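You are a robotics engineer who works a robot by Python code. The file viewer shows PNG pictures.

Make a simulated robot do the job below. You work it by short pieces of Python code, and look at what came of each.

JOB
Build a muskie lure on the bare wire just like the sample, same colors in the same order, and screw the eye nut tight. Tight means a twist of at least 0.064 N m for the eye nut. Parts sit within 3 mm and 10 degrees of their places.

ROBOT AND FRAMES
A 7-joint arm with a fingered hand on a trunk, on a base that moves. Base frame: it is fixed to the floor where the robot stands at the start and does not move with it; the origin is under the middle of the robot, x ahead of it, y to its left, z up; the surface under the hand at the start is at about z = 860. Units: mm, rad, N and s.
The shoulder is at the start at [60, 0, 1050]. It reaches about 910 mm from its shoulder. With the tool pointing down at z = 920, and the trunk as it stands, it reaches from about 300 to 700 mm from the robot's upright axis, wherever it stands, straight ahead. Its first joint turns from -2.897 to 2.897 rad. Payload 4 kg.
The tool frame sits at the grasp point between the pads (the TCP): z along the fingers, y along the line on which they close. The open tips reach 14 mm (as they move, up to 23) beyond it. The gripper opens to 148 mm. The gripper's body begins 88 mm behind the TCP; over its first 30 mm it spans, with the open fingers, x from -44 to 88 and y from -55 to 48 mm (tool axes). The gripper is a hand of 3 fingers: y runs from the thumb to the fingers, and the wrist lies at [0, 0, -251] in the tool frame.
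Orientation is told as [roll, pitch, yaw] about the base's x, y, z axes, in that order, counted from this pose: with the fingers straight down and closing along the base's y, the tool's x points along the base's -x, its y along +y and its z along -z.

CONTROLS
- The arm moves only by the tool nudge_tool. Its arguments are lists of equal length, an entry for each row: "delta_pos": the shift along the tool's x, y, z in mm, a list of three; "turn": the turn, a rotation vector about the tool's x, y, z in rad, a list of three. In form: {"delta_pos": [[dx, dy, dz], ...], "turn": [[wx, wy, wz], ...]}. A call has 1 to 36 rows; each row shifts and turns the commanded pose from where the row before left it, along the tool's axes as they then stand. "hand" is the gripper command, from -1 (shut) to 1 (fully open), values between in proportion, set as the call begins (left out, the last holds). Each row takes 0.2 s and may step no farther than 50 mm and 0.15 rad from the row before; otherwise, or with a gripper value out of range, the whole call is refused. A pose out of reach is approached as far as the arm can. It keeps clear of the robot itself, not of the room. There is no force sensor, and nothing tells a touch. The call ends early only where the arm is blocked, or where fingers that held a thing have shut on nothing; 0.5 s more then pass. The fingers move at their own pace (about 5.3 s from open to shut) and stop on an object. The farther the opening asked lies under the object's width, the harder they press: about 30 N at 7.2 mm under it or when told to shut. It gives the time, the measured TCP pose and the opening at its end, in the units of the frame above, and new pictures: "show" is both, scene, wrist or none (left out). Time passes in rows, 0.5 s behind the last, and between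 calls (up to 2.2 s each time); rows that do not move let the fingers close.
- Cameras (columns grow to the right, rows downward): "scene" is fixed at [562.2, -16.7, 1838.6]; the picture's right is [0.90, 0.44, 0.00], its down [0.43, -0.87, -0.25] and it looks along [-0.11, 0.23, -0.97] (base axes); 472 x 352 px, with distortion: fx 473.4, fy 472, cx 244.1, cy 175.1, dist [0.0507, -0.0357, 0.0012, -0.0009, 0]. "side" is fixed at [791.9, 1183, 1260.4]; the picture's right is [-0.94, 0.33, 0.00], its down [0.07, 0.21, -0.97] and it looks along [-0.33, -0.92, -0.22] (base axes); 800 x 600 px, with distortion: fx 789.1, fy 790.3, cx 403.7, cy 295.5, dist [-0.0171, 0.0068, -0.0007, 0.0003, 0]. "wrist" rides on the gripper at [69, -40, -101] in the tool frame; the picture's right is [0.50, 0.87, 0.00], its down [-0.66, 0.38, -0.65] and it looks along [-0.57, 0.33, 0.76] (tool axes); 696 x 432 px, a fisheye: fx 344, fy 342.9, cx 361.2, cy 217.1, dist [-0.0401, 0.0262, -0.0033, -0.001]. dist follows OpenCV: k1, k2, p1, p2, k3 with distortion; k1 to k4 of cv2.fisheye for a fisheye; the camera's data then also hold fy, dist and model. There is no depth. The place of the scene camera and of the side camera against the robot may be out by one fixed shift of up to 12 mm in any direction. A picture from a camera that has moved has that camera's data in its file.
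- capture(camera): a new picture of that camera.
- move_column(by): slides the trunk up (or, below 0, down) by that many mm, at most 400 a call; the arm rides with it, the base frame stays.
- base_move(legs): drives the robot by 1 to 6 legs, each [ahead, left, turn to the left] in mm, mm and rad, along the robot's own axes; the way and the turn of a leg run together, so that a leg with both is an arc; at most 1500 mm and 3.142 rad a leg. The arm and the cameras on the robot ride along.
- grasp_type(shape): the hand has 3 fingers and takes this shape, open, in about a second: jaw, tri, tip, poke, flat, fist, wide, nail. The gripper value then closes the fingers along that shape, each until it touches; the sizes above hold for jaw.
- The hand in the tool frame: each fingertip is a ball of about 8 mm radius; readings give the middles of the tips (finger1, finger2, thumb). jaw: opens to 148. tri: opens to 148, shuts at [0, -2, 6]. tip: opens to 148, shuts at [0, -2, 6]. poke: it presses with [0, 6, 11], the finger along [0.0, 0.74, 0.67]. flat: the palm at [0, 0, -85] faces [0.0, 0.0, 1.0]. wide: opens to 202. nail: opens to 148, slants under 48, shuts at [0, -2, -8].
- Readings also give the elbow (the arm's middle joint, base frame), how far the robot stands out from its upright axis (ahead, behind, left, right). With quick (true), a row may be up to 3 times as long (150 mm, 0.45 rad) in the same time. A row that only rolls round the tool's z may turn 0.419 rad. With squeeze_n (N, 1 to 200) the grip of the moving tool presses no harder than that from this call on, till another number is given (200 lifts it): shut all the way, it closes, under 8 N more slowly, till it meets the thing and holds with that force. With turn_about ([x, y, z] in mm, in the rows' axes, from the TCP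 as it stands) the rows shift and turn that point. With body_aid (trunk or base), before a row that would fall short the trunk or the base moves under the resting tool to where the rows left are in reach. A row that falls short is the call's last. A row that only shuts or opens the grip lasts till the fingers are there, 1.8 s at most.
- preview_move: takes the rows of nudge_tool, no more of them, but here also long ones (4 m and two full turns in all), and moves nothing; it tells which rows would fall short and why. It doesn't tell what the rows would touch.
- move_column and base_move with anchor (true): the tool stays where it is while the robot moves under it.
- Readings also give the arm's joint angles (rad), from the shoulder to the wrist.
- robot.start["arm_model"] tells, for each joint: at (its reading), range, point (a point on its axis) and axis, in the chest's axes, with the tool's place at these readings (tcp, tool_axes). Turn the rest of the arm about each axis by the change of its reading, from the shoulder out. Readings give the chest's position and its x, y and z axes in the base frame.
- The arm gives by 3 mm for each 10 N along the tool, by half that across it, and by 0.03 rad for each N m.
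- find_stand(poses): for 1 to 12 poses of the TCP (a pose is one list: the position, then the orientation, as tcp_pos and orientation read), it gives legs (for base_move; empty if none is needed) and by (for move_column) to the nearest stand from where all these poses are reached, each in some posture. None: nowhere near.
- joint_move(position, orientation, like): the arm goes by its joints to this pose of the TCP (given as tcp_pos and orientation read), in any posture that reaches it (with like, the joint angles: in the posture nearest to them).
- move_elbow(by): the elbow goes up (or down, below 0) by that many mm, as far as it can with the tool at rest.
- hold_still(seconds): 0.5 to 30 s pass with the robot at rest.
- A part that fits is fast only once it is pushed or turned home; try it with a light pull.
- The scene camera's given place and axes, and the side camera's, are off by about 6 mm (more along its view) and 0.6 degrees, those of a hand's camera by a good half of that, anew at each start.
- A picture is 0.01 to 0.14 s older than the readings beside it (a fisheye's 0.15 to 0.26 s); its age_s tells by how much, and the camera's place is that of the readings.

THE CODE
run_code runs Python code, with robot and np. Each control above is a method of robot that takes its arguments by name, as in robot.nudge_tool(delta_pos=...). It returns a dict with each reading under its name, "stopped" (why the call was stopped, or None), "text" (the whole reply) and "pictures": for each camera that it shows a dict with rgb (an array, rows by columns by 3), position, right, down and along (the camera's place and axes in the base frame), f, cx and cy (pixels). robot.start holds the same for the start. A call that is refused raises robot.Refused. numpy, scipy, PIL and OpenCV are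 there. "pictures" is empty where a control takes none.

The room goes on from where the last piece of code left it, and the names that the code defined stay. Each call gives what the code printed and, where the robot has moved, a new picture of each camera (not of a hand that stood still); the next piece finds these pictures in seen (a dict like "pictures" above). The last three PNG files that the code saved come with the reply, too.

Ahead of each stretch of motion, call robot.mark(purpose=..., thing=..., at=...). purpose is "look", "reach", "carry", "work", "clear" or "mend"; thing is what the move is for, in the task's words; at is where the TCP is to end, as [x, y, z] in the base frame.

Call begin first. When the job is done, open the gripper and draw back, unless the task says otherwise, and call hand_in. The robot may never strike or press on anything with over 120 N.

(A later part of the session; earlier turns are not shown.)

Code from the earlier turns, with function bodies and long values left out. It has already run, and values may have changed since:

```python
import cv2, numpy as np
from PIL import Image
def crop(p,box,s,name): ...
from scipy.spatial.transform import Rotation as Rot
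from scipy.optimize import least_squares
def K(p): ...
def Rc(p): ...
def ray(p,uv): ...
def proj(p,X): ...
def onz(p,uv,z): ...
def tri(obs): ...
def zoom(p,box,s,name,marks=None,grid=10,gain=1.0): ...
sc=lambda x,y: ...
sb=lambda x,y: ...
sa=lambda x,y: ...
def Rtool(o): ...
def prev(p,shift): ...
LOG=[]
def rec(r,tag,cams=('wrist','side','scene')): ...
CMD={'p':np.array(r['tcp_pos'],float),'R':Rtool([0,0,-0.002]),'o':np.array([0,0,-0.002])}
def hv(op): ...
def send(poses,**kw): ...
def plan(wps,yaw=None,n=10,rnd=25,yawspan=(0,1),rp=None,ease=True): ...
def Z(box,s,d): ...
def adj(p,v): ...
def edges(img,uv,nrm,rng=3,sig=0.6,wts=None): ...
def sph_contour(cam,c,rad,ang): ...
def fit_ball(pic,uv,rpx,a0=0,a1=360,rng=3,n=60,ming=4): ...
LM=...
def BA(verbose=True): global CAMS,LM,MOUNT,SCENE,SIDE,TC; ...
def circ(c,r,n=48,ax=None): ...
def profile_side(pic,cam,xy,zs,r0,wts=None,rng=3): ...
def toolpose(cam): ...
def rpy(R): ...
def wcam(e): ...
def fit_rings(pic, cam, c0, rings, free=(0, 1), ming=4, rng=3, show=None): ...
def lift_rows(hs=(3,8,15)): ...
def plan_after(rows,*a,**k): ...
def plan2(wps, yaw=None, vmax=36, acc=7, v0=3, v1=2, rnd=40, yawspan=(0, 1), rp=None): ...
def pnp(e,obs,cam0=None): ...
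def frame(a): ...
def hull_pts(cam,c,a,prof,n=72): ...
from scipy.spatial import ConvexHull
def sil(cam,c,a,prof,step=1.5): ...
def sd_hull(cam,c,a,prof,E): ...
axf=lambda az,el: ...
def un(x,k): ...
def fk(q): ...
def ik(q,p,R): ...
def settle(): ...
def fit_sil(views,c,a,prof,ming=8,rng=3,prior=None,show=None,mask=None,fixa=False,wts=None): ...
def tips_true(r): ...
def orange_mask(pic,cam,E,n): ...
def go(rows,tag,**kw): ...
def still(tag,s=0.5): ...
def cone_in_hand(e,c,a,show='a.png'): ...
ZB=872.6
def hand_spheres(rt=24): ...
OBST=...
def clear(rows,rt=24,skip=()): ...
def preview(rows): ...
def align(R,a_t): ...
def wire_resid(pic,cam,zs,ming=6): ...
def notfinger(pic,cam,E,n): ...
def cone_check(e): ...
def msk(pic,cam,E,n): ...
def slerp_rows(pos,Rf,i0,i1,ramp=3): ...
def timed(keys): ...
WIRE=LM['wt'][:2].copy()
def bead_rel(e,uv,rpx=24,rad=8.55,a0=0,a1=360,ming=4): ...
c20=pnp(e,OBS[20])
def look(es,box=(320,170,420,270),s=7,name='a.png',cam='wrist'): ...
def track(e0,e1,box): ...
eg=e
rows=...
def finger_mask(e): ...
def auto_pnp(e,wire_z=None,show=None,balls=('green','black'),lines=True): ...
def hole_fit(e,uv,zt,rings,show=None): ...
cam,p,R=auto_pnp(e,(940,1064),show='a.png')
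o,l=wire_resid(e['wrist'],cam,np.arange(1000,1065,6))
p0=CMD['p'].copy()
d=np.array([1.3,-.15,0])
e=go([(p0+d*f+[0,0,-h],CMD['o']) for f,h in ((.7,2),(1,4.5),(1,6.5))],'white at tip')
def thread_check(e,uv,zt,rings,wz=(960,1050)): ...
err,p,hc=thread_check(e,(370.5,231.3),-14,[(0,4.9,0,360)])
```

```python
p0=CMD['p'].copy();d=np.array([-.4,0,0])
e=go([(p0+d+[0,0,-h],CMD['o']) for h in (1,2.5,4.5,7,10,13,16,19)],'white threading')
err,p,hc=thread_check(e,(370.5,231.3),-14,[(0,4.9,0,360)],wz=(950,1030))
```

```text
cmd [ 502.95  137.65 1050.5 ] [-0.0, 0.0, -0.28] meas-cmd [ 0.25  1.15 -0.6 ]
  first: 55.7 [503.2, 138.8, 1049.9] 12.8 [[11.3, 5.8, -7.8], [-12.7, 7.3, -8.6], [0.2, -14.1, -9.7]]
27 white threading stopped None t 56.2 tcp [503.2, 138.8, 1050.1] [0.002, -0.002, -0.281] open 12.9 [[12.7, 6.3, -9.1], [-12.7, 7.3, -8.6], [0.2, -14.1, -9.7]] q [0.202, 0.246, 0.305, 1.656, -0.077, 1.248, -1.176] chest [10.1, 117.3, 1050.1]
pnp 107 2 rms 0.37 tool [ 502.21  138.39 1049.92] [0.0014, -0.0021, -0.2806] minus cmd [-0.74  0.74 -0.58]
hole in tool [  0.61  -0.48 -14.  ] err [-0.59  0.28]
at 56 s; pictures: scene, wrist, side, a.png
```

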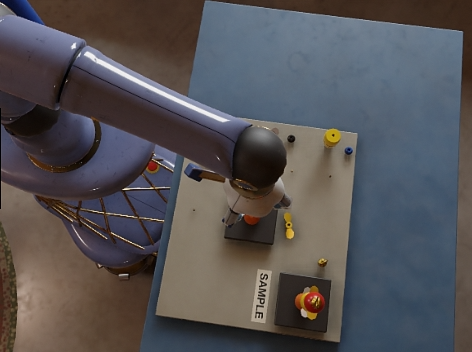

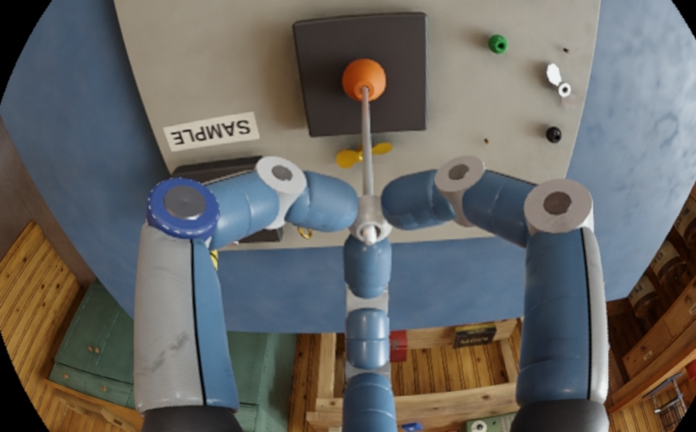

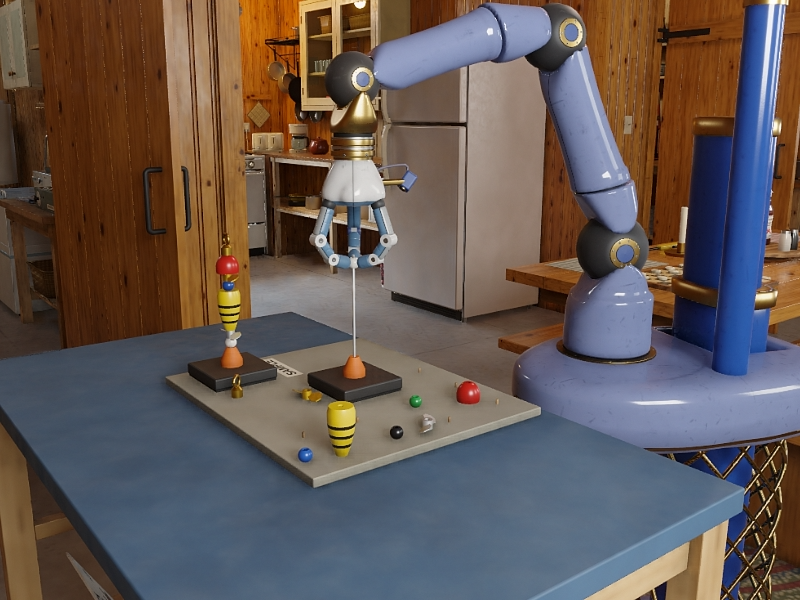

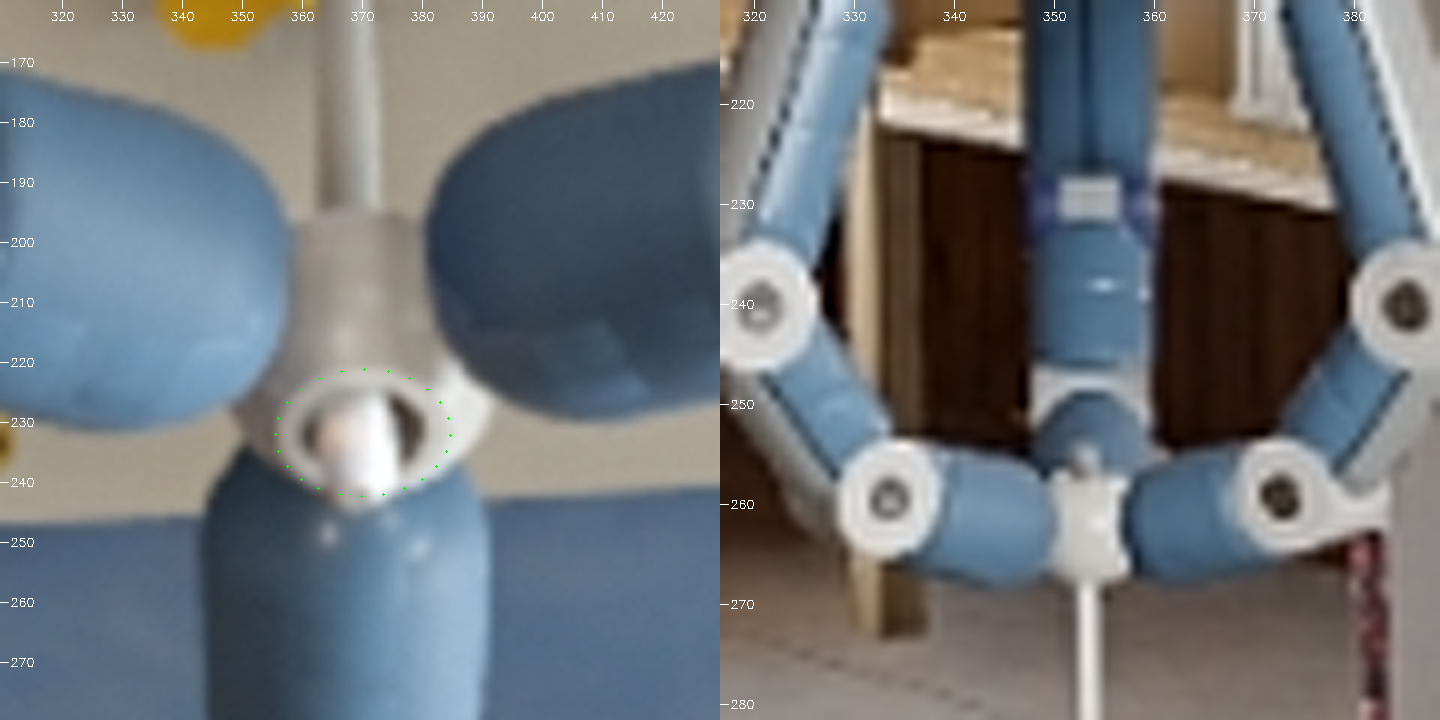

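```python
p0=CMD['p'].copy()
r=send(plan([[p0[0]+.3,p0[1]-.3,998]],n=7))
robot.mark(purpose='clear',thing='white bead',at=CMD['p'].round(1).tolist())
e=go([(CMD['p'],CMD['o'])],'white released',hand=hv(26))
zoom(e['side'],(200,220,430,400),6,'b.png')
def blade(c,az,pitch,a,w,zc=6):
    d=np.array([np.cos(az),np.sin(az),0]);l=np.array([-np.sin(az)*np.cos(pitch),np.cos(az)*np.cos(pitch),np.sin(pitch)])
    return np.r_[c[:2],ZB+zc]+np.outer(a,d)+np.outer(w,l)
zz=lambda box,s,L:np.array(list(Z(box,s,dict(enumerate(L))).values()))
V20=zz((220,20),3.5,[(1047,309),(967,243),(948,150),(982,74),(1047,73),(1092,146)])
V19=zz((220,0),4,[(1080,301),(1003,241),(983,158),(1015,97),(1075,96),(1120,157)])
V10=zz((260,0),3.5,[(1216,548),(1193,607),(1210,652),(1256,665),(1303,625)])
best=None
for s1 in (1,-1):
  for s2 in (1,-1):
    for p_ in (.5,-.5):
        def f(x):
            a=x[3:7];w=x[7:11];A=a[[0,1,2,3,3,2]];W=w[[0,1,2,3,3,2]]*[1,1,1,1,-1,-1]
            X=blade(LM['silver'],x[0],x[2],A,W*s1);G=blade(LM['gold'],x[1],x[2],A[1:],W[1:]*s2)
            return np.r_[(proj(c20,X)-V20).ravel(),(proj(CAMS[19],X)-V19).ravel(),(proj(CAMS[10],G)-V10).ravel()]
        s=least_squares(f,[np.radians(239),np.radians(304),p_,6,14,21,27,3,7,7,3])
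        if best is None or s.cost<best.cost:best=s
print(best.cost,np.degrees(best.x[:3]),best.x[3:]);BL=best.x
```

```text
cmd [503.25 137.35 998.  ] [-0.0, 0.0, -0.28] meas-cmd [ 0.75  1.55 -1.3 ]
cmd [503.25 137.35 998.  ] [-0.0, 0.0, -0.28] meas-cmd [ 0.75  1.65 -1.6 ]
  first: 59.1 [504.0, 139.0, 996.4] 24.9 [[18.6, 10.5, -8.3], [-18.0, 9.7, -7.6], [-0.6, -21.2, -8.6]]
28 white released stopped None t 59.6 tcp [504.0, 139.0, 996.4] [0.002, -0.002, -0.281] open 25.3 [[18.6, 10.5, -8.3], [-18.0, 9.7, -7.6], [-0.6, -21.2, -8.6]] q [0.195, 0.295, 0.298, 1.761, -0.094, 1.096, -1.161] chest [10.1, 117.3, 1050.1]
221.87944987980853 [233.72 312.98   6.94] [ 4.59 13.54 19.76 26.09  3.46  9.73  7.25  3.15]
at 60 s; pictures: scene, wrist, side, b.png
```

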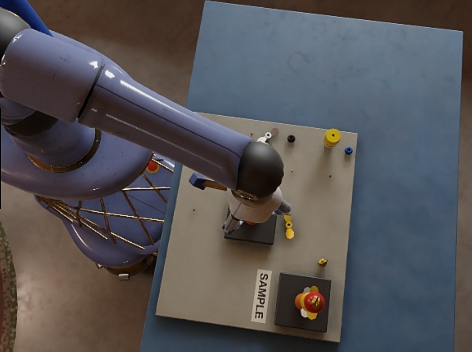

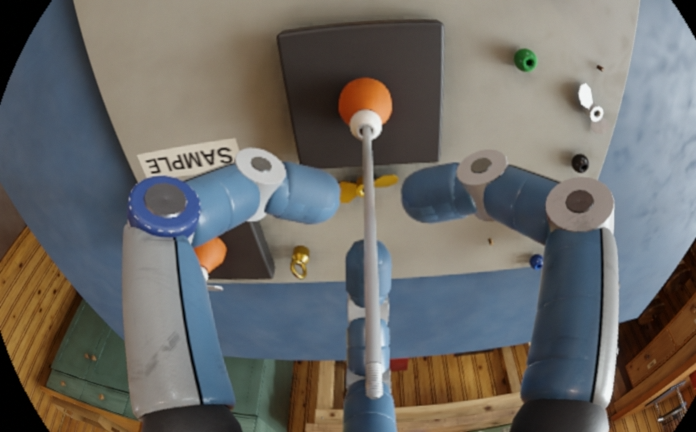

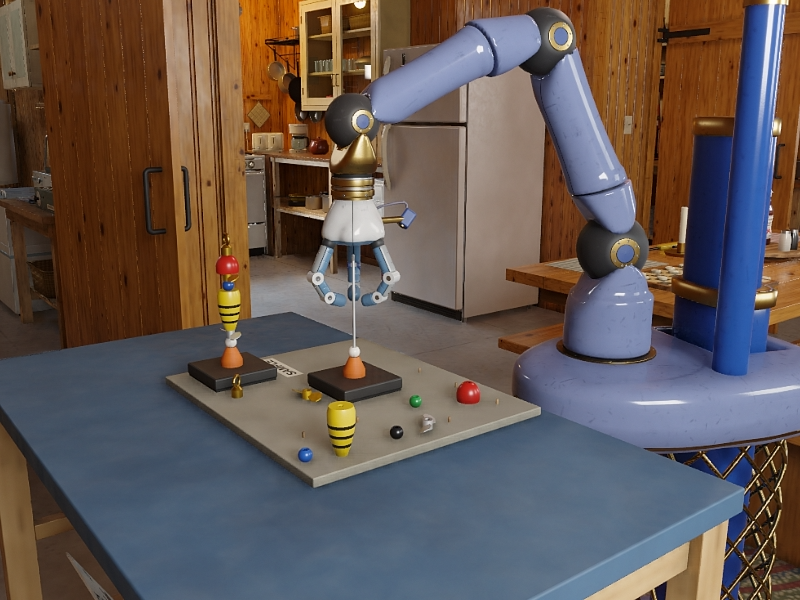

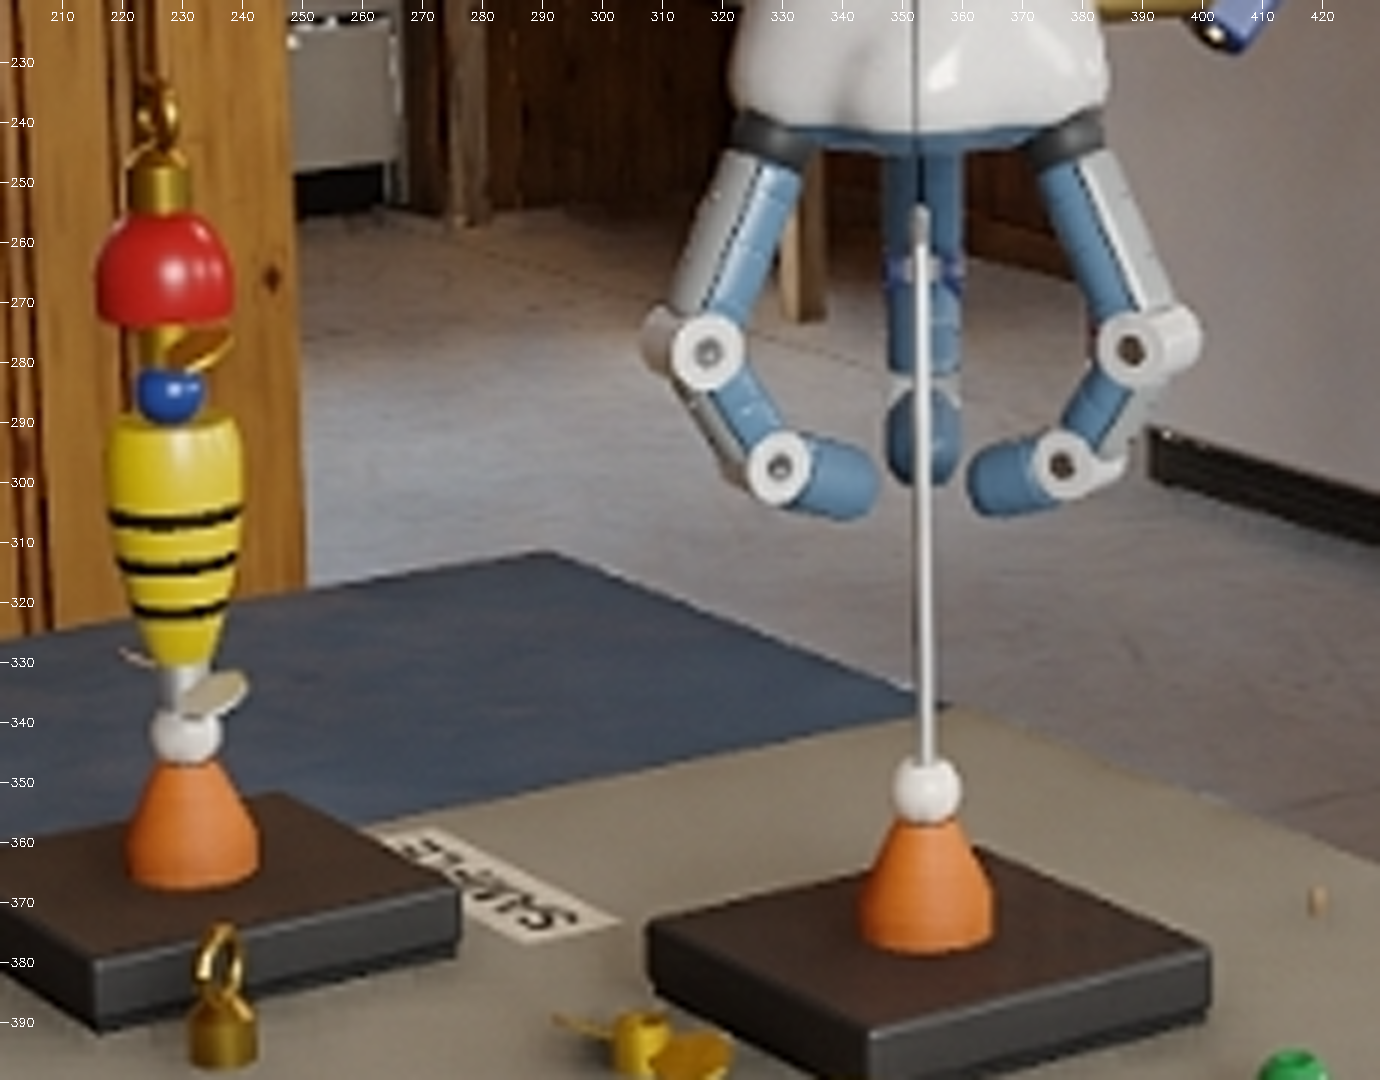

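```python
PV=[(20,c20,'silver'),(19,CAMS[19],'silver'),(10,CAMS[10],'gold'),(8,CAMS[8],'gold'),(19,CAMS[19],'gold'),(20,c20,'gold')]
def outline(x): a=x[3:7];w=x[7:11];return np.r_[a,a[::-1]],np.r_[w,-w[::-1]]
def bl_pts(x,k,j):
    c=x[12:14] if k=='silver' else x[14:16]
    return blade(c,x[0 if k=='silver' else 1]+j*np.pi,x[2],*outline(x),zc=x[11])
x=np.r_[np.radians(59),np.radians(125),.52,6,13,22,28,3,7.5,7.5,3,6,LM['silver'][:2],LM['gold'][:2]]
def hullq(cam,X):
    n=np.cross(X[1]-X[0],X[5]-X[0]);n/=np.linalg.norm(n);return proj(cam,np.vstack([X+.5*n,X-.5*n]))
for it in range(7):
    D=[]
    for i,cam,k in PV:
        for j in (0,1):
            q=hullq(cam,bl_pts(x,k,j));q=q[ConvexHull(q).vertices];uv=[];n=[]
            for a,b in zip(q,np.roll(q,-1,0)):
                L=np.linalg.norm(b-a)
                for t in np.arange(1,L-1,1.5):uv.append(a+(b-a)*t/L);n.append([(b-a)[1]/L,-(b-a)[0]/L])
            uv=np.array(uv);n=np.array(n);kk=sd_hull(cam,np.r_[LM[k][:2],ZB],[0,0,1.],[(0,6.5),(12,6.5)],uv)>3
            E,g=edges(LOG[i]['wrist']['rgb'],uv[kk],n[kk],5 if it<4 else 2);D.append((cam,k,j,E[g>6]))
    def f(x):
        o=[(x[12:14]-LM['silver'][:2])*10,(x[14:16]-LM['gold'][:2])*10,[(x[3]-6)*10]]
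        for cam,k,j,E in D:
            H=ConvexHull(hullq(cam,bl_pts(x,k,j))).equations;o.append((E@H[:,:2].T+H[:,2]).max(1))
        return np.concatenate(o)
    s=least_squares(f,x,loss='soft_l1',x_scale='jac');x=s.x
print(np.degrees(x[:3]),x[3:],np.std(s.fun));BL=x
ims=[]
for i,cam,k in PV:
    m=np.vstack([proj(cam,bl_pts(x,k,j)) for j in (0,1)]+[proj(cam,circ(np.r_[LM[k][:2],ZB+h],6.5,24)) for h in (0,12)]);u=proj(cam,np.r_[LM[k][:2],ZB+6]).astype(int)
    h=90 if k=='silver' else 60
    ims.append(zoom(LOG[i]['wrist'],(u[0]-h,u[1]-h,u[0]+h,u[1]+h),270/h,None,marks=m,grid=0))
Image.fromarray(np.vstack([np.hstack(ims[:3]),np.hstack(ims[3:])])).save('a.png')
```

```text
[ 59.95 122.41  28.13] [  6.    16.04  24.01  27.07   3.91   8.89   6.6   -0.     6.47 455.63 310.74 575.92 156.4 ] 0.5685185081682274
at 60 s; pictures: a.png
```

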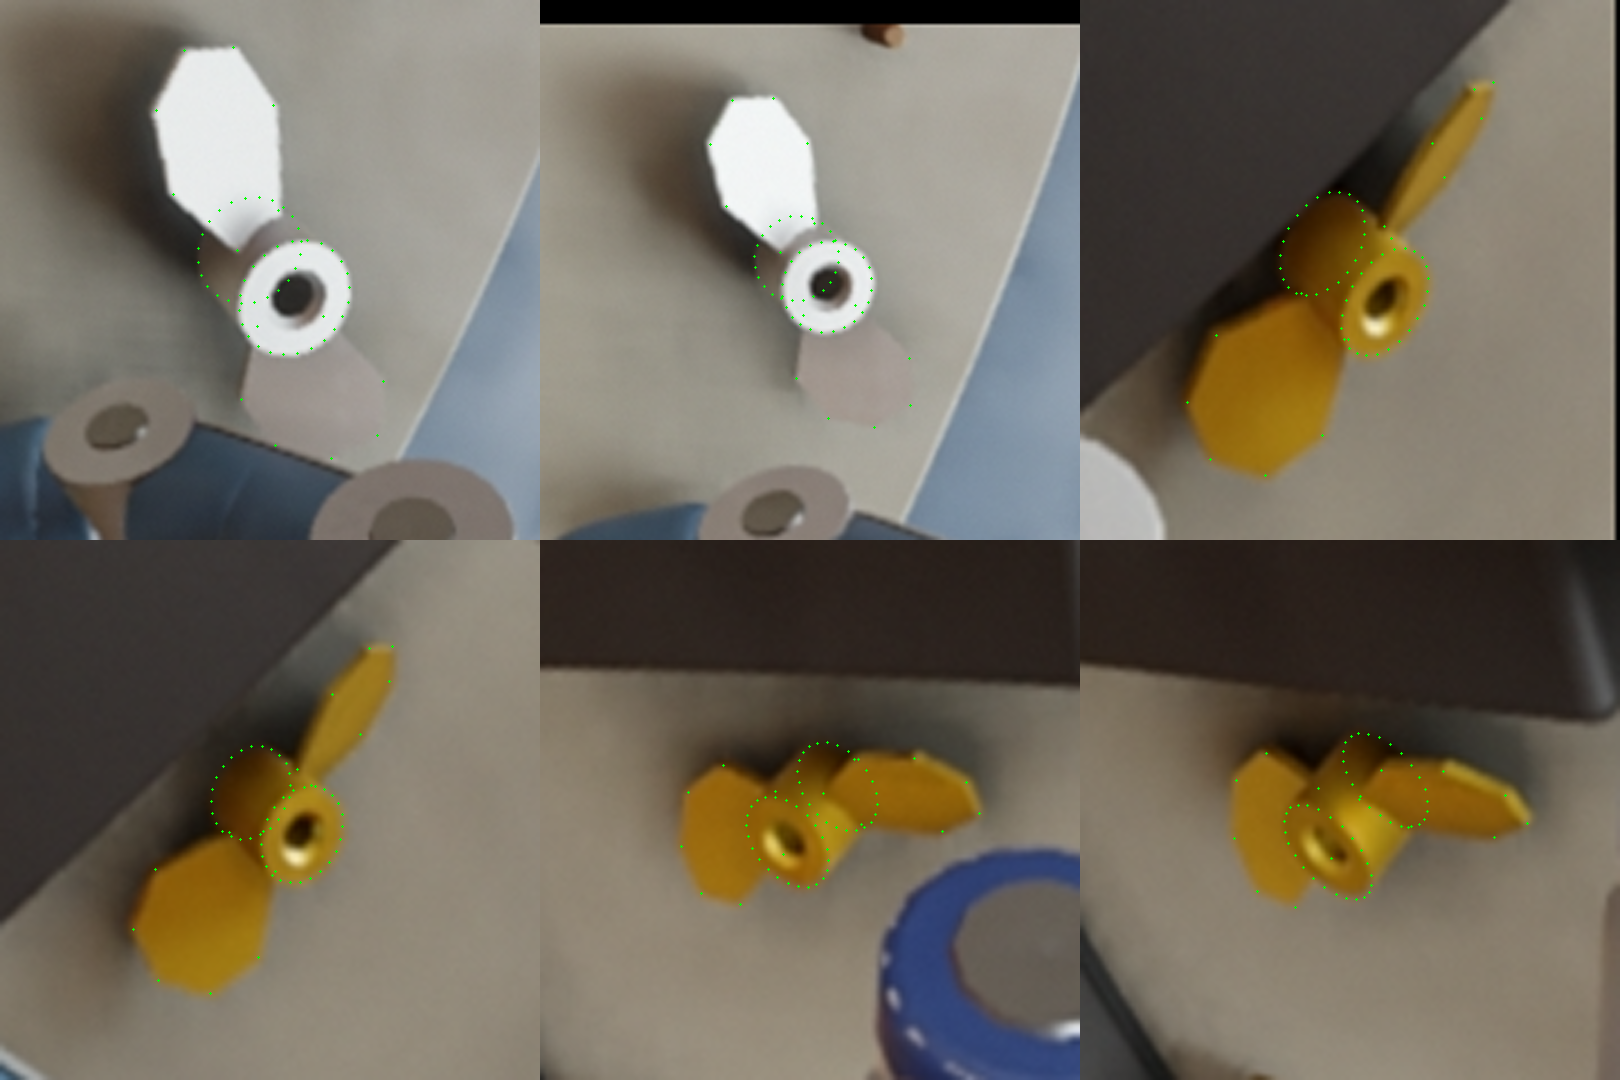

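```python
from scipy.spatial import cKDTree
aa=np.arange(6,27.1,.4);pts=[]
for a in aa:
    w=np.interp(a,BL[3:7],BL[7:11]);ws=np.linspace(-w,w,max(2,int(w*5)))
    for j in (0,1):pts.append(blade([0,0],j*np.pi,BL[2],np.full(len(ws),a),ws,zc=6.3)-[0,0,ZB])
KD=cKDTree(np.vstack(pts))
def pinch_eval(tau,gam,h,link=(22,5),r0=14.3):
    # frame: hub axis z, blade along x; third finger azimuth gam (CCW side of a blade is its high edge)
    Rz=Rot.from_euler('z',gam,degrees=True).as_matrix()@Rot.from_euler('y',-tau,degrees=True).as_matrix();o=np.array([0,0,h])+Rz@[r0/2,0,0]
    def fing(k,r):
        a=np.radians(120*k);d=np.array([np.cos(a),np.sin(a),0]);return o+np.array([d*(r+link[0]*t)+[0,0,link[1]*t] for t in np.linspace(0,1,8)])@Rz.T
    cl=lambda X:KD.query(X)[0].min()-8.5
    hub=lambda X:np.hypot(max(0,np.hypot(*X[0,:2])-6.3),max(0,X[0,2]-12))
    r3=[r for r in np.arange(22,0,-.25) if hub(fing(0,r))<6.3];r3=r3[0] if r3 else 0
    return [min(cl(fing(k,r)) for r in np.linspace(r0,20.5,5)) for k in (1,2)]+[min(cl(fing(0,r)) for r in np.linspace(r3,20.5,12)),r3,np.hypot(*fing(0,r3)[0,:2])]
for tau in (0,10,15,20,25):
    for gam in (-30,-20,-10,0,10,20,30,40):print(tau,gam,np.round(pinch_eval(tau,gam,9.5),1).tolist())
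```

```text
0 -30 [-1.9, -1.9, -2.8, 5.2, 12.4]
0 -20 [-0.2, -0.2, -3.7, 5.2, 12.4]
0 -10 [1.1, 1.1, -4.7, 5.2, 12.4]
0 0 [2.3, 2.3, -5.7, 5.2, 12.4]
0 10 [2.3, 2.3, -7.7, 5.2, 12.4]
0 20 [1.3, 1.3, -8.4, 5.2, 12.4]
0 30 [0.1, 0.1, -7.8, 5.2, 12.4]
0 40 [-1.0, -1.0, -5.7, 5.2, 12.4]
10 -30 [-1.9, -1.9, -0.8, 5.5, 12.5]
10 -20 [-0.2, -0.2, -1.7, 5.5, 12.5]
10 -10 [1.1, 1.1, -2.7, 5.5, 12.5]
10 0 [2.3, 2.3, -3.7, 5.5, 12.5]
10 10 [2.3, 2.3, -4.8, 5.5, 12.5]
10 20 [1.3, 1.3, -5.8, 5.5, 12.5]
10 30 [0.1, 0.1, -6.1, 5.5, 12.5]
10 40 [-1.0, -1.0, -4.8, 5.5, 12.5]
15 -30 [-1.9, -1.9, 0.2, 5.8, 12.5]
15 -20 [-0.2, -0.2, -0.7, 5.8, 12.5]
15 -10 [1.1, 1.1, -1.7, 5.8, 12.5]
15 0 [2.3, 2.3, -2.7, 5.8, 12.5]
15 10 [2.3, 2.3, -3.8, 5.8, 12.5]
15 20 [1.3, 1.3, -4.7, 5.8, 12.5]
15 30 [0.1, 0.1, -5.0, 5.8, 12.5]
15 40 [-1.0, -1.0, -4.0, 5.8, 12.5]
20 -30 [-1.9, -1.9, 1.1, 5.8, 12.1]
20 -20 [-0.2, -0.2, 0.2, 5.8, 12.1]
20 -10 [1.1, 1.1, -0.8, 5.8, 12.1]
20 0 [2.3, 2.3, -1.8, 5.8, 12.1]
20 10 [2.3, 2.3, -2.8, 5.8, 12.1]
20 20 [1.3, 1.3, -3.7, 5.8, 12.1]
20 30 [0.1, 0.1, -3.9, 5.8, 12.1]
20 40 [-1.0, -1.0, -3.1, 5.8, 12.1]
25 -30 [-1.9, -1.9, 1.9, 5.8, 11.7]
25 -20 [-0.2, -0.2, 1.0, 5.8, 11.7]
25 -10 [1.1, 1.1, 0.1, 5.8, 11.7]
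25 0 [2.3, 2.3, -0.9, 5.8, 11.7]
25 10 [2.3, 2.3, -1.8, 5.8, 11.7]
25 20 [1.3, 1.3, -2.7, 5.8, 11.7]
25 30 [0.1, 0.1, -2.8, 5.8, 11.7]
25 40 [-1.1, -1.0, -2.2, 5.8, 11.7]
at 60 s; pictures: none, as the robot has not moved
```

```python
F1=np.array([np.cos(np.pi/6),np.sin(np.pi/6),0])
def Rlean(az3,tau):
    a=np.radians(az3);f=np.array([np.cos(a),np.sin(a),0])
    return Rot.from_rotvec(np.cross(f,[0,0,1.])*np.radians(tau)).as_matrix()@Rtool([0,0,a-np.radians(150)])
PIN_T=-8*F1+[0,0,6]
Rs=Rlean(48,28);Ps=np.r_[BL[12:14],ZB+9.7]-Rs@PIN_T;print(Ps,Rs@F1,Rs[:,2])
for k in ('green','black','blue'):OBST[k]=(LM[k][:2],879,880,8.6)
for k in ('pA','pB','pC','pD','pE','pF'):OBST[k]=(LM[k][:2],873,879,1.7)
p0=CMD['p']
pos=timed([(4,p0+[0,0,55]),(8,[500,150,1108]),(13,[475,265,1105]),(17,[462,312,1040]),(21,Ps+[0,0,75]),(25,Ps+[0,0,22])])
rows=slerp_rows(pos,Rs,6,22)
print(clear(rows[:18],82));print(clear(rows,45));print(clear(rows+[(Ps,rows[-1][1])],20));print(preview(rows+[(Ps,rows[-1][1])]))
q=np.array(e['r']['joint angles'])
for pp,o in rows+[(Ps,rows[-1][1])]:
    q=ik(q,pp,Rtool(o));f=fk(q)
print(pp,q,f[2][3],f[2][5])
```

```text
[458.47 313.89 891.35] [0.59 0.66 0.47] [ 0.31  0.35 -0.88]
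{'wire': (15.7, 0), 'sample': (116.7, 3), 'sprop1': (118.2, 0), 'sprop2': (104.7, 2), 'yellow': (118.4, 17), 'red': (106.0, 17), 'green': (101.3, 0), 'black': (128.3, 17), 'blue': (174.8, 17), 'pA': (141.3, 0), 'pB': (132.0, 0), 'pC': (112.1, 17), 'pD': (117.9, 17), 'pE': (150.0, 17), 'pF': (121.1, 17), 'board': (111.4, 0), 'stand': (93.2, 0)}
{'wire': (15.7, 0), 'sample': (124.8, 3), 'sprop1': (128.8, 0), 'sprop2': (113.2, 0), 'yellow': (63.6, 24), 'red': (67.7, 24), 'green': (27.4, 24), 'black': (36.8, 24), 'blue': (125.6, 24), 'pA': (142.4, 0), 'pB': (119.2, 24), 'pC': (22.4, 24), 'pD': (49.4, 24), 'pE': (124.3, 24), 'pF': (77.1, 24), 'board': (15.4, 24), 'stand': (56.5, 24)}
{'wire': (7.3, 5), 'sample': (126.5, 0), 'sprop1': (139.8, 0), 'sprop2': (118.9, 0), 'yellow': (74.1, 25), 'red': (59.7, 25), 'green': (22.5, 25), 'black': (15.9, 25), 'blue': (130.1, 25), 'pA': (148.2, 0), 'pB': (107.0, 25), 'pC': (9.8, 25), 'pD': (54.6, 25), 'pE': (128.5, 25), 'pF': (73.2, 25), 'board': (-0.7, 25), 'stand': (60.5, 25)}
max step 29.70033200808308 0.10419644719937256
every row is in reach
fingertips at the last pose, as now bent (base frame): [[469.0, 325.0, 908.0], [464.0, 293.0, 893.0], [437.0, 317.0, 893.0]]
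[458.47 313.89 891.35] [ 0.07  0.29  0.46  2.31  0.63  0.17 -0.06] [ 199.23  123.26 1362.98] [ 379.69  226.57 1112.64]
at 60 s; pictures: scene, wrist, side
```

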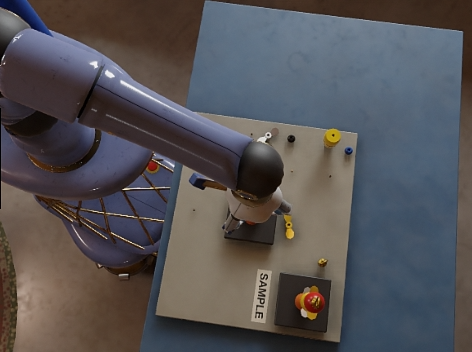

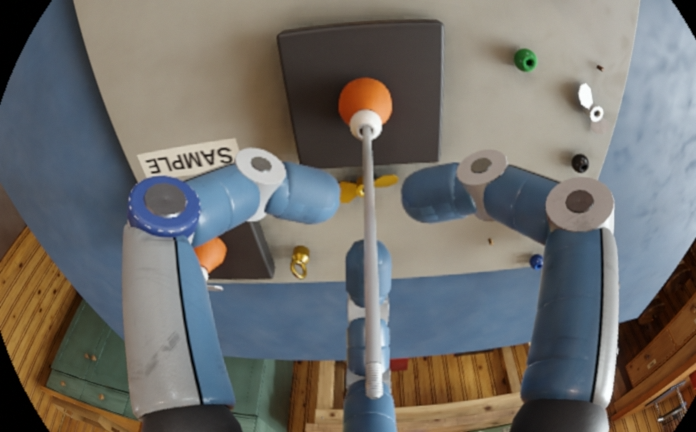

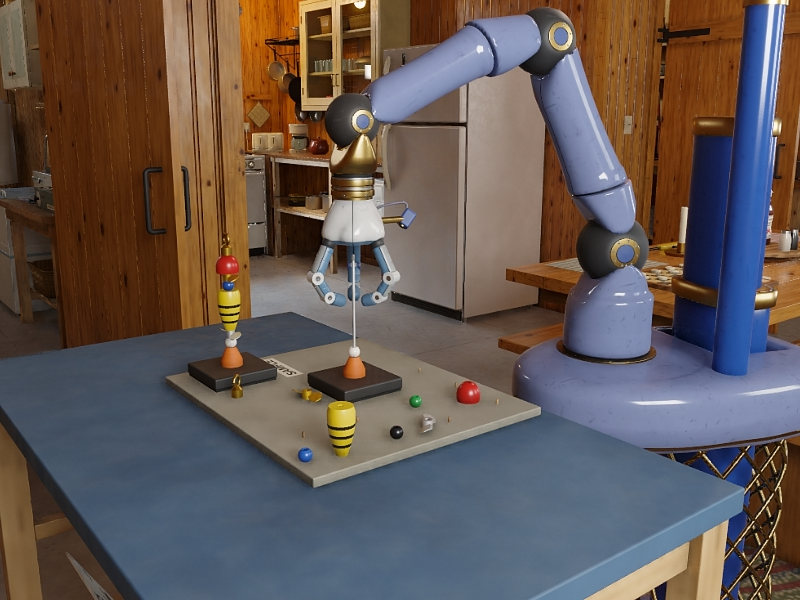

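```python
r=robot.grasp_type(shape='jaw');print(r['opening'],r['stopped'])
robot.mark(purpose='reach',thing='silver propeller',at=Ps.round(1).tolist())
e=go(rows,'hover silver',hand=hv(24))
cam,p,R=auto_pnp(e,(945,1060),show='a.png')
def prop_marks(cam,c,az): return np.vstack([proj(cam,blade(c,az+j*np.pi,BL[2],*outline(BL),zc=6.4)) for j in (0,1)]+[proj(cam,circ(np.r_[c[:2],ZB+h],6.5,24)) for h in (0,12)])
zoom(e['wrist'],(270,70,470,270),5,'b.png',marks=prop_marks(cam,BL[12:14],BL[0]),grid=20)
```

```text
141.9 None
cmd [458.47 313.89 913.35] [0.2598, 0.4187, -1.7247] meas-cmd [ 1.33  0.51 -0.05]
  first: 66.0 [459.8, 314.4, 913.3] 23.6 [[16.4, 10.1, 5.4], [-16.8, 9.7, 6.0], [0.1, -20.0, 6.0]]
29 hover silver stopped None t 66.5 tcp [459.7, 314.5, 913.4] [0.256, 0.418, -1.727] open 23.6 [[16.4, 10.1, 5.4], [-16.8, 9.7, 6.0], [0.1, -20.0, 6.0]] q [0.01, 0.23, 0.389, 2.283, 0.578, 0.25, 0.023] chest [10.1, 117.3, 1050.1]
pnp 20 1 rms 0.4 tool [458.19 314.65 913.98] [0.2595, 0.4167, -1.7246] minus cmd [-0.28  0.76  0.62]
at 66 s; pictures: scene, wrist, side, a.png, b.png
```

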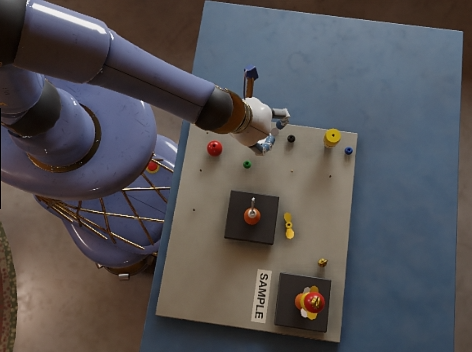

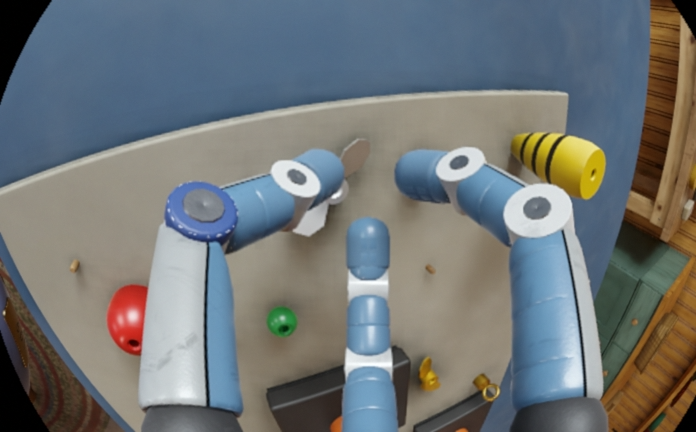

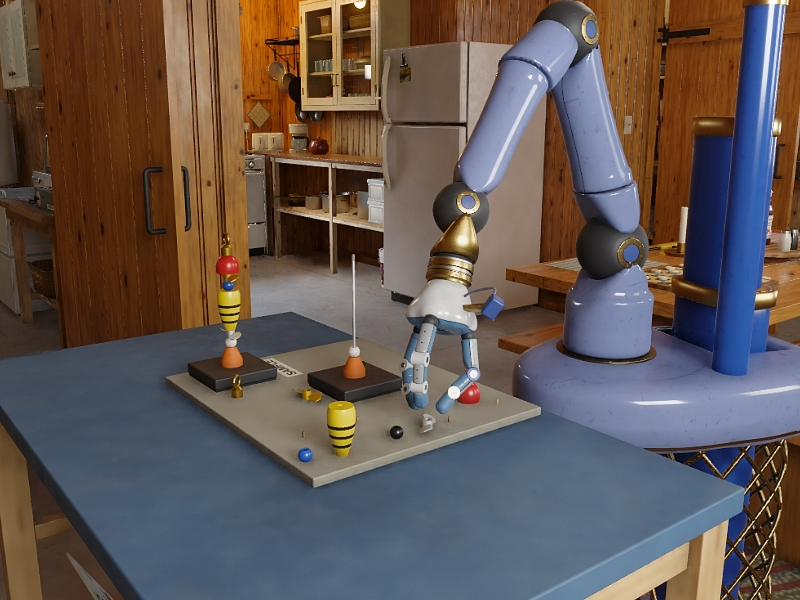

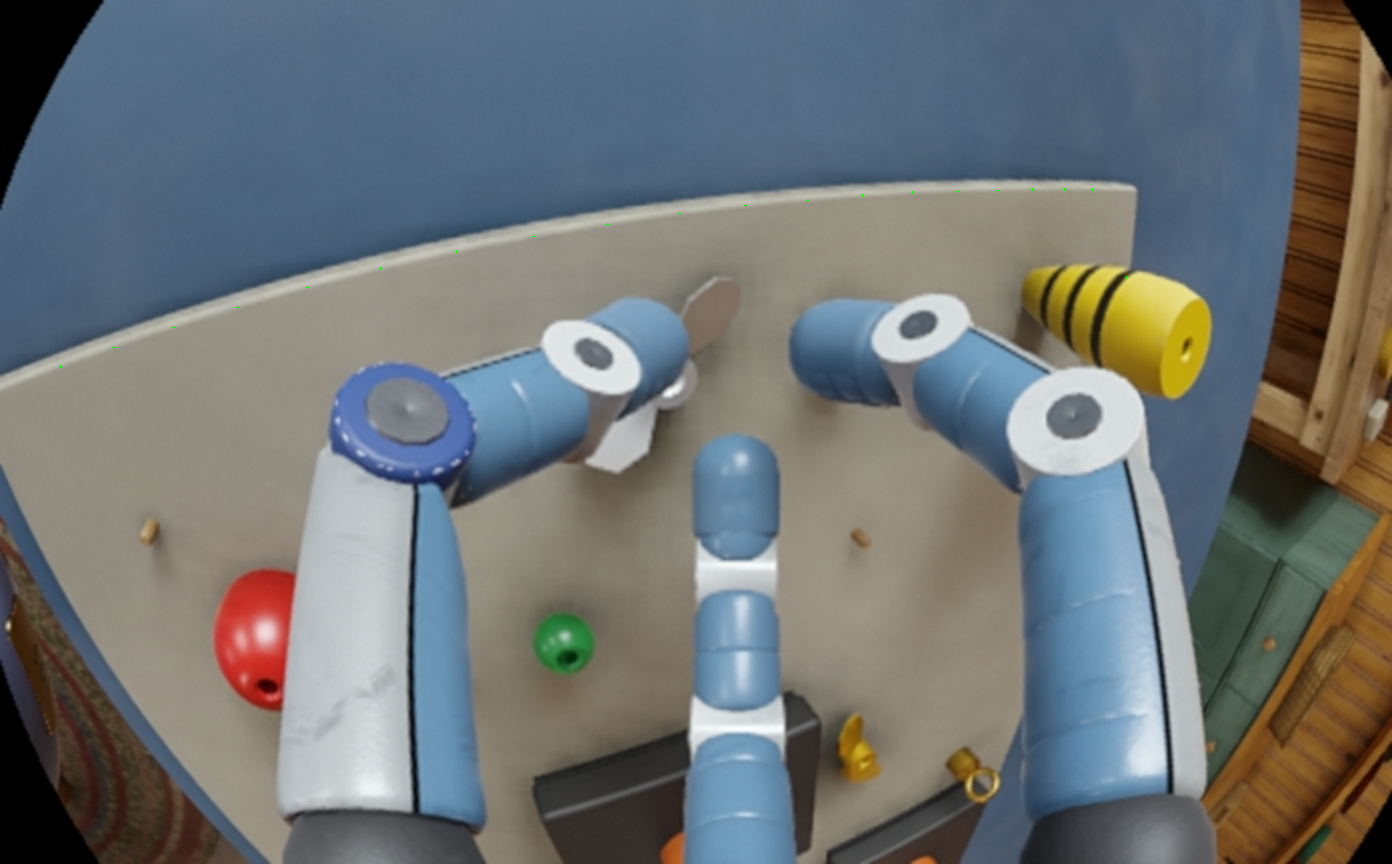

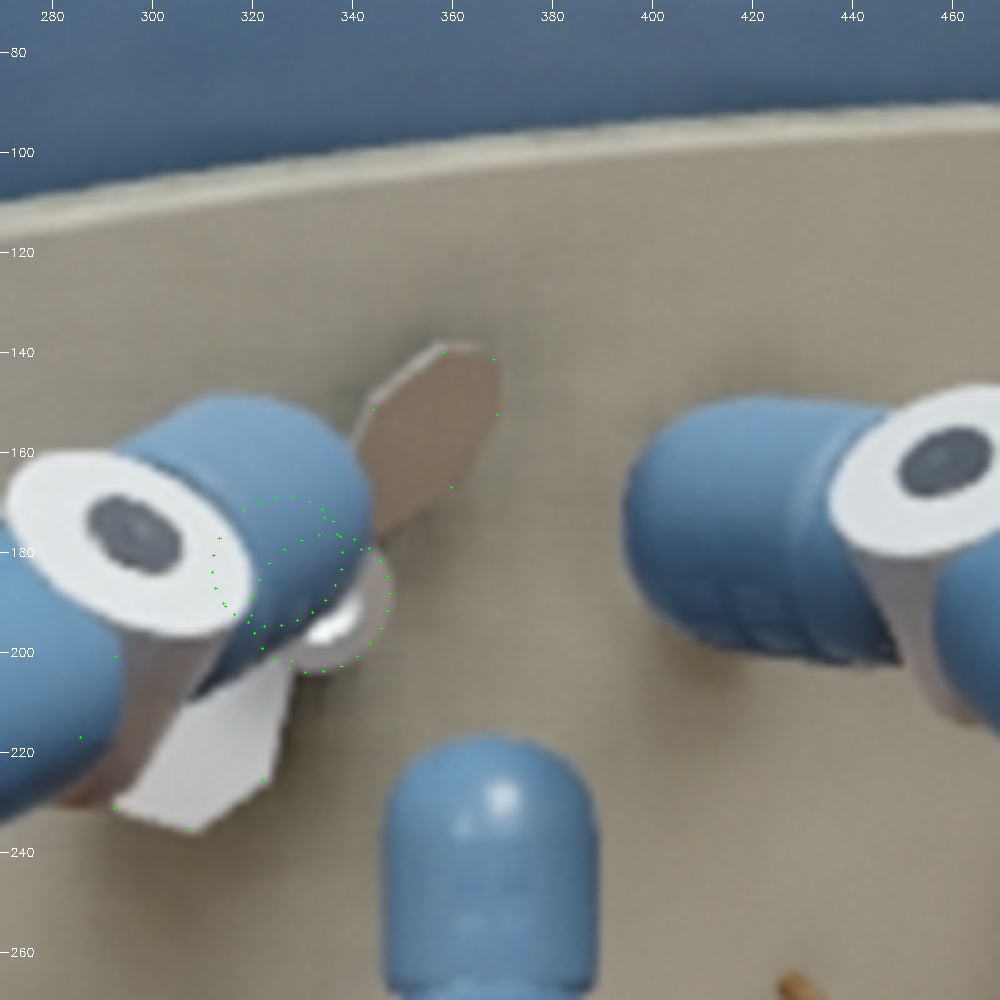

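```python
e=go(plan([Ps-np.array([-.3,.5,.2])],n=5),'at silver')
def tight_mask(e):
    M=np.zeros((432,696),np.uint8)
    for t in np.array(e['r']['fingertips']):
        rt=np.hypot(*t[:2]);d=np.r_[t[:2]/rt,0];J=[(rt+1,t[2],10.3),(rt+17,-9,14),(44+.5*rt,-42,16),(38,-88,15)]
        for A,B in zip(J[:-1],J[1:]):
            for s in np.linspace(0,1,8):
                v=np.array(A)*(1-s)+np.array(B)*s;cv2.fillConvexPoly(M,sph_contour(TC,d*v[0]+[0,0,v[1]],v[2],np.linspace(0,6.2,24)).round().astype(np.int32),1)
    return M
BLP=[blade([0,0],j*np.pi,BL[2],*outline(BL),zc=6.4)-[0,0,ZB] for j in (0,1)]
def fit_prop(e,cam,c,Rp,prior=(2,2,2,.1,.1,.1),show=None,rng=4,extra=()):
    M=tight_mask(e);x=np.zeros(6);views=[(e['wrist'],cam,M)]+[(pic,cm,None) for pic,cm in extra]
    def pose(x): Rr=Rot.from_rotvec(x[3:]).as_matrix()@Rp;return c+Rp@[0,0,9]+x[:3]-Rr@[0,0,9],Rr
    def shapes(x,cam):
        cc,Rr=pose(x);return [hullq(cam,cc+B@Rr.T) for B in BLP]+[proj(cam,cc+circ([0,0,12],6.5,40)@Rr.T)]
    for it in range(6):
        D=[]
        for pic,cm,Mk in views:
            cc,Rr=pose(x);Ds=[]
            for j,q in enumerate(shapes(x,cm)):
                q=q[ConvexHull(q).vertices];uv=[];n=[]
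                for a,b in zip(q,np.roll(q,-1,0)):
                    L=np.linalg.norm(b-a)
                    for t in (np.arange(1,L-1,1.5) if j<2 else [L/2]):uv.append(a+(b-a)*t/L);n.append([(b-a)[1]/L,-(b-a)[0]/L])
                uv=np.array(uv);n=np.array(n);kk=np.ones(len(uv),bool) if Mk is None else Mk[uv[:,1].round().astype(int),uv[:,0].round().astype(int)]==0
                if j<2:kk&=sd_hull(cm,cc,Rr[:,2],[(0,6.5),(12,6.5)],uv)>3
                if kk.sum()==0:Ds.append(np.zeros((0,2)));continue
                E,g=edges(pic['rgb'],uv[kk],n[kk],rng if it<3 else 1.5);Ds.append(E[g>5])
            D.append(Ds)
        def f(x):
            o=[x/np.array(prior)]
            for (pic,cm,Mk),Ds in zip(views,D):
                for q,E in zip(shapes(x,cm),Ds):
                    H=ConvexHull(q).equations;r_=(E@H[:,:2].T+H[:,2]).max(1)/.7;o.append(np.sign(r_)*np.sqrt(np.log1p(r_**2)))
            return np.concatenate(o)
        s=least_squares(f,x,x_scale=[1,1,1,.05,.05,.05]);x=s.x
    if show:
        m=np.vstack(shapes(x,cam));u=m[-40:].mean(0).astype(int);h=85;im=zoom(e['wrist'],(u[0]-h,u[1]-h,u[0]+h,u[1]+h),5,None,marks=m,grid=20)
        for q in np.vstack(D[0]):cv2.circle(im,tuple(np.round((q-u+h+.5)*5-.5).astype(int)),1,(255,0,255),-1)
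        Image.fromarray(im).save(show)
    print('prop fit n',[len(E) for E in D[0]],'rms',np.std(s.fun).round(2));return pose(x)
Rz=lambda a:Rot.from_euler('z',a).as_matrix()
cam,p,R=auto_pnp(e)
c,Rp=fit_prop(e,cam,np.r_[BL[12:14],ZB],Rz(BL[0]),prior=(2,2,.1,.002,.002,.1),show='a.png')
print(c,np.degrees(Rot.from_matrix(Rp).as_euler('xyz')),'tips rel (third-finger frame)',(p+np.array(e['r']['fingertips'])@R.T-c)@Rz(np.radians(48)))
zoom(e['side'],(385,380,475,450),12,'b.png')
```

```text
cmd [458.77 313.39 891.15] [0.2598, 0.4187, -1.7247] meas-cmd [ 1.33  1.51 -0.05]
  first: 67.9 [460.1, 314.9, 891.1] 23.6 [[16.4, 10.1, 5.4], [-16.8, 9.7, 6.0], [0.2, -18.5, 6.4]]
30 at silver stopped None t 68.4 tcp [460.3, 314.7, 890.9] [0.256, 0.418, -1.727] open 25.8 [[16.4, 10.1, 5.4], [-16.8, 9.7, 6.0], [-0.3, -19.8, 5.3]] q [0.058, 0.295, 0.443, 2.3, 0.621, 0.175, -0.044] chest [10.1, 117.3, 1050.1]
pnp 20 1 rms 0.57 tool [458.21 314.24 892.12] [0.2565, 0.4168, -1.7265] minus cmd [-0.57  0.85  0.97]
prop fit n [62, 47, 27] rms 0.52
[455.57 310.99 872.7 ] [-0.05  0.03 61.87] tips rel (third-finger frame) [[ 23.73  -0.34  23.63]
 [ -1.6  -16.57   9.57]
 [ -2.32  17.23  10.02]]
at 68 s; pictures: scene, wrist, side, a.png, b.png
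```

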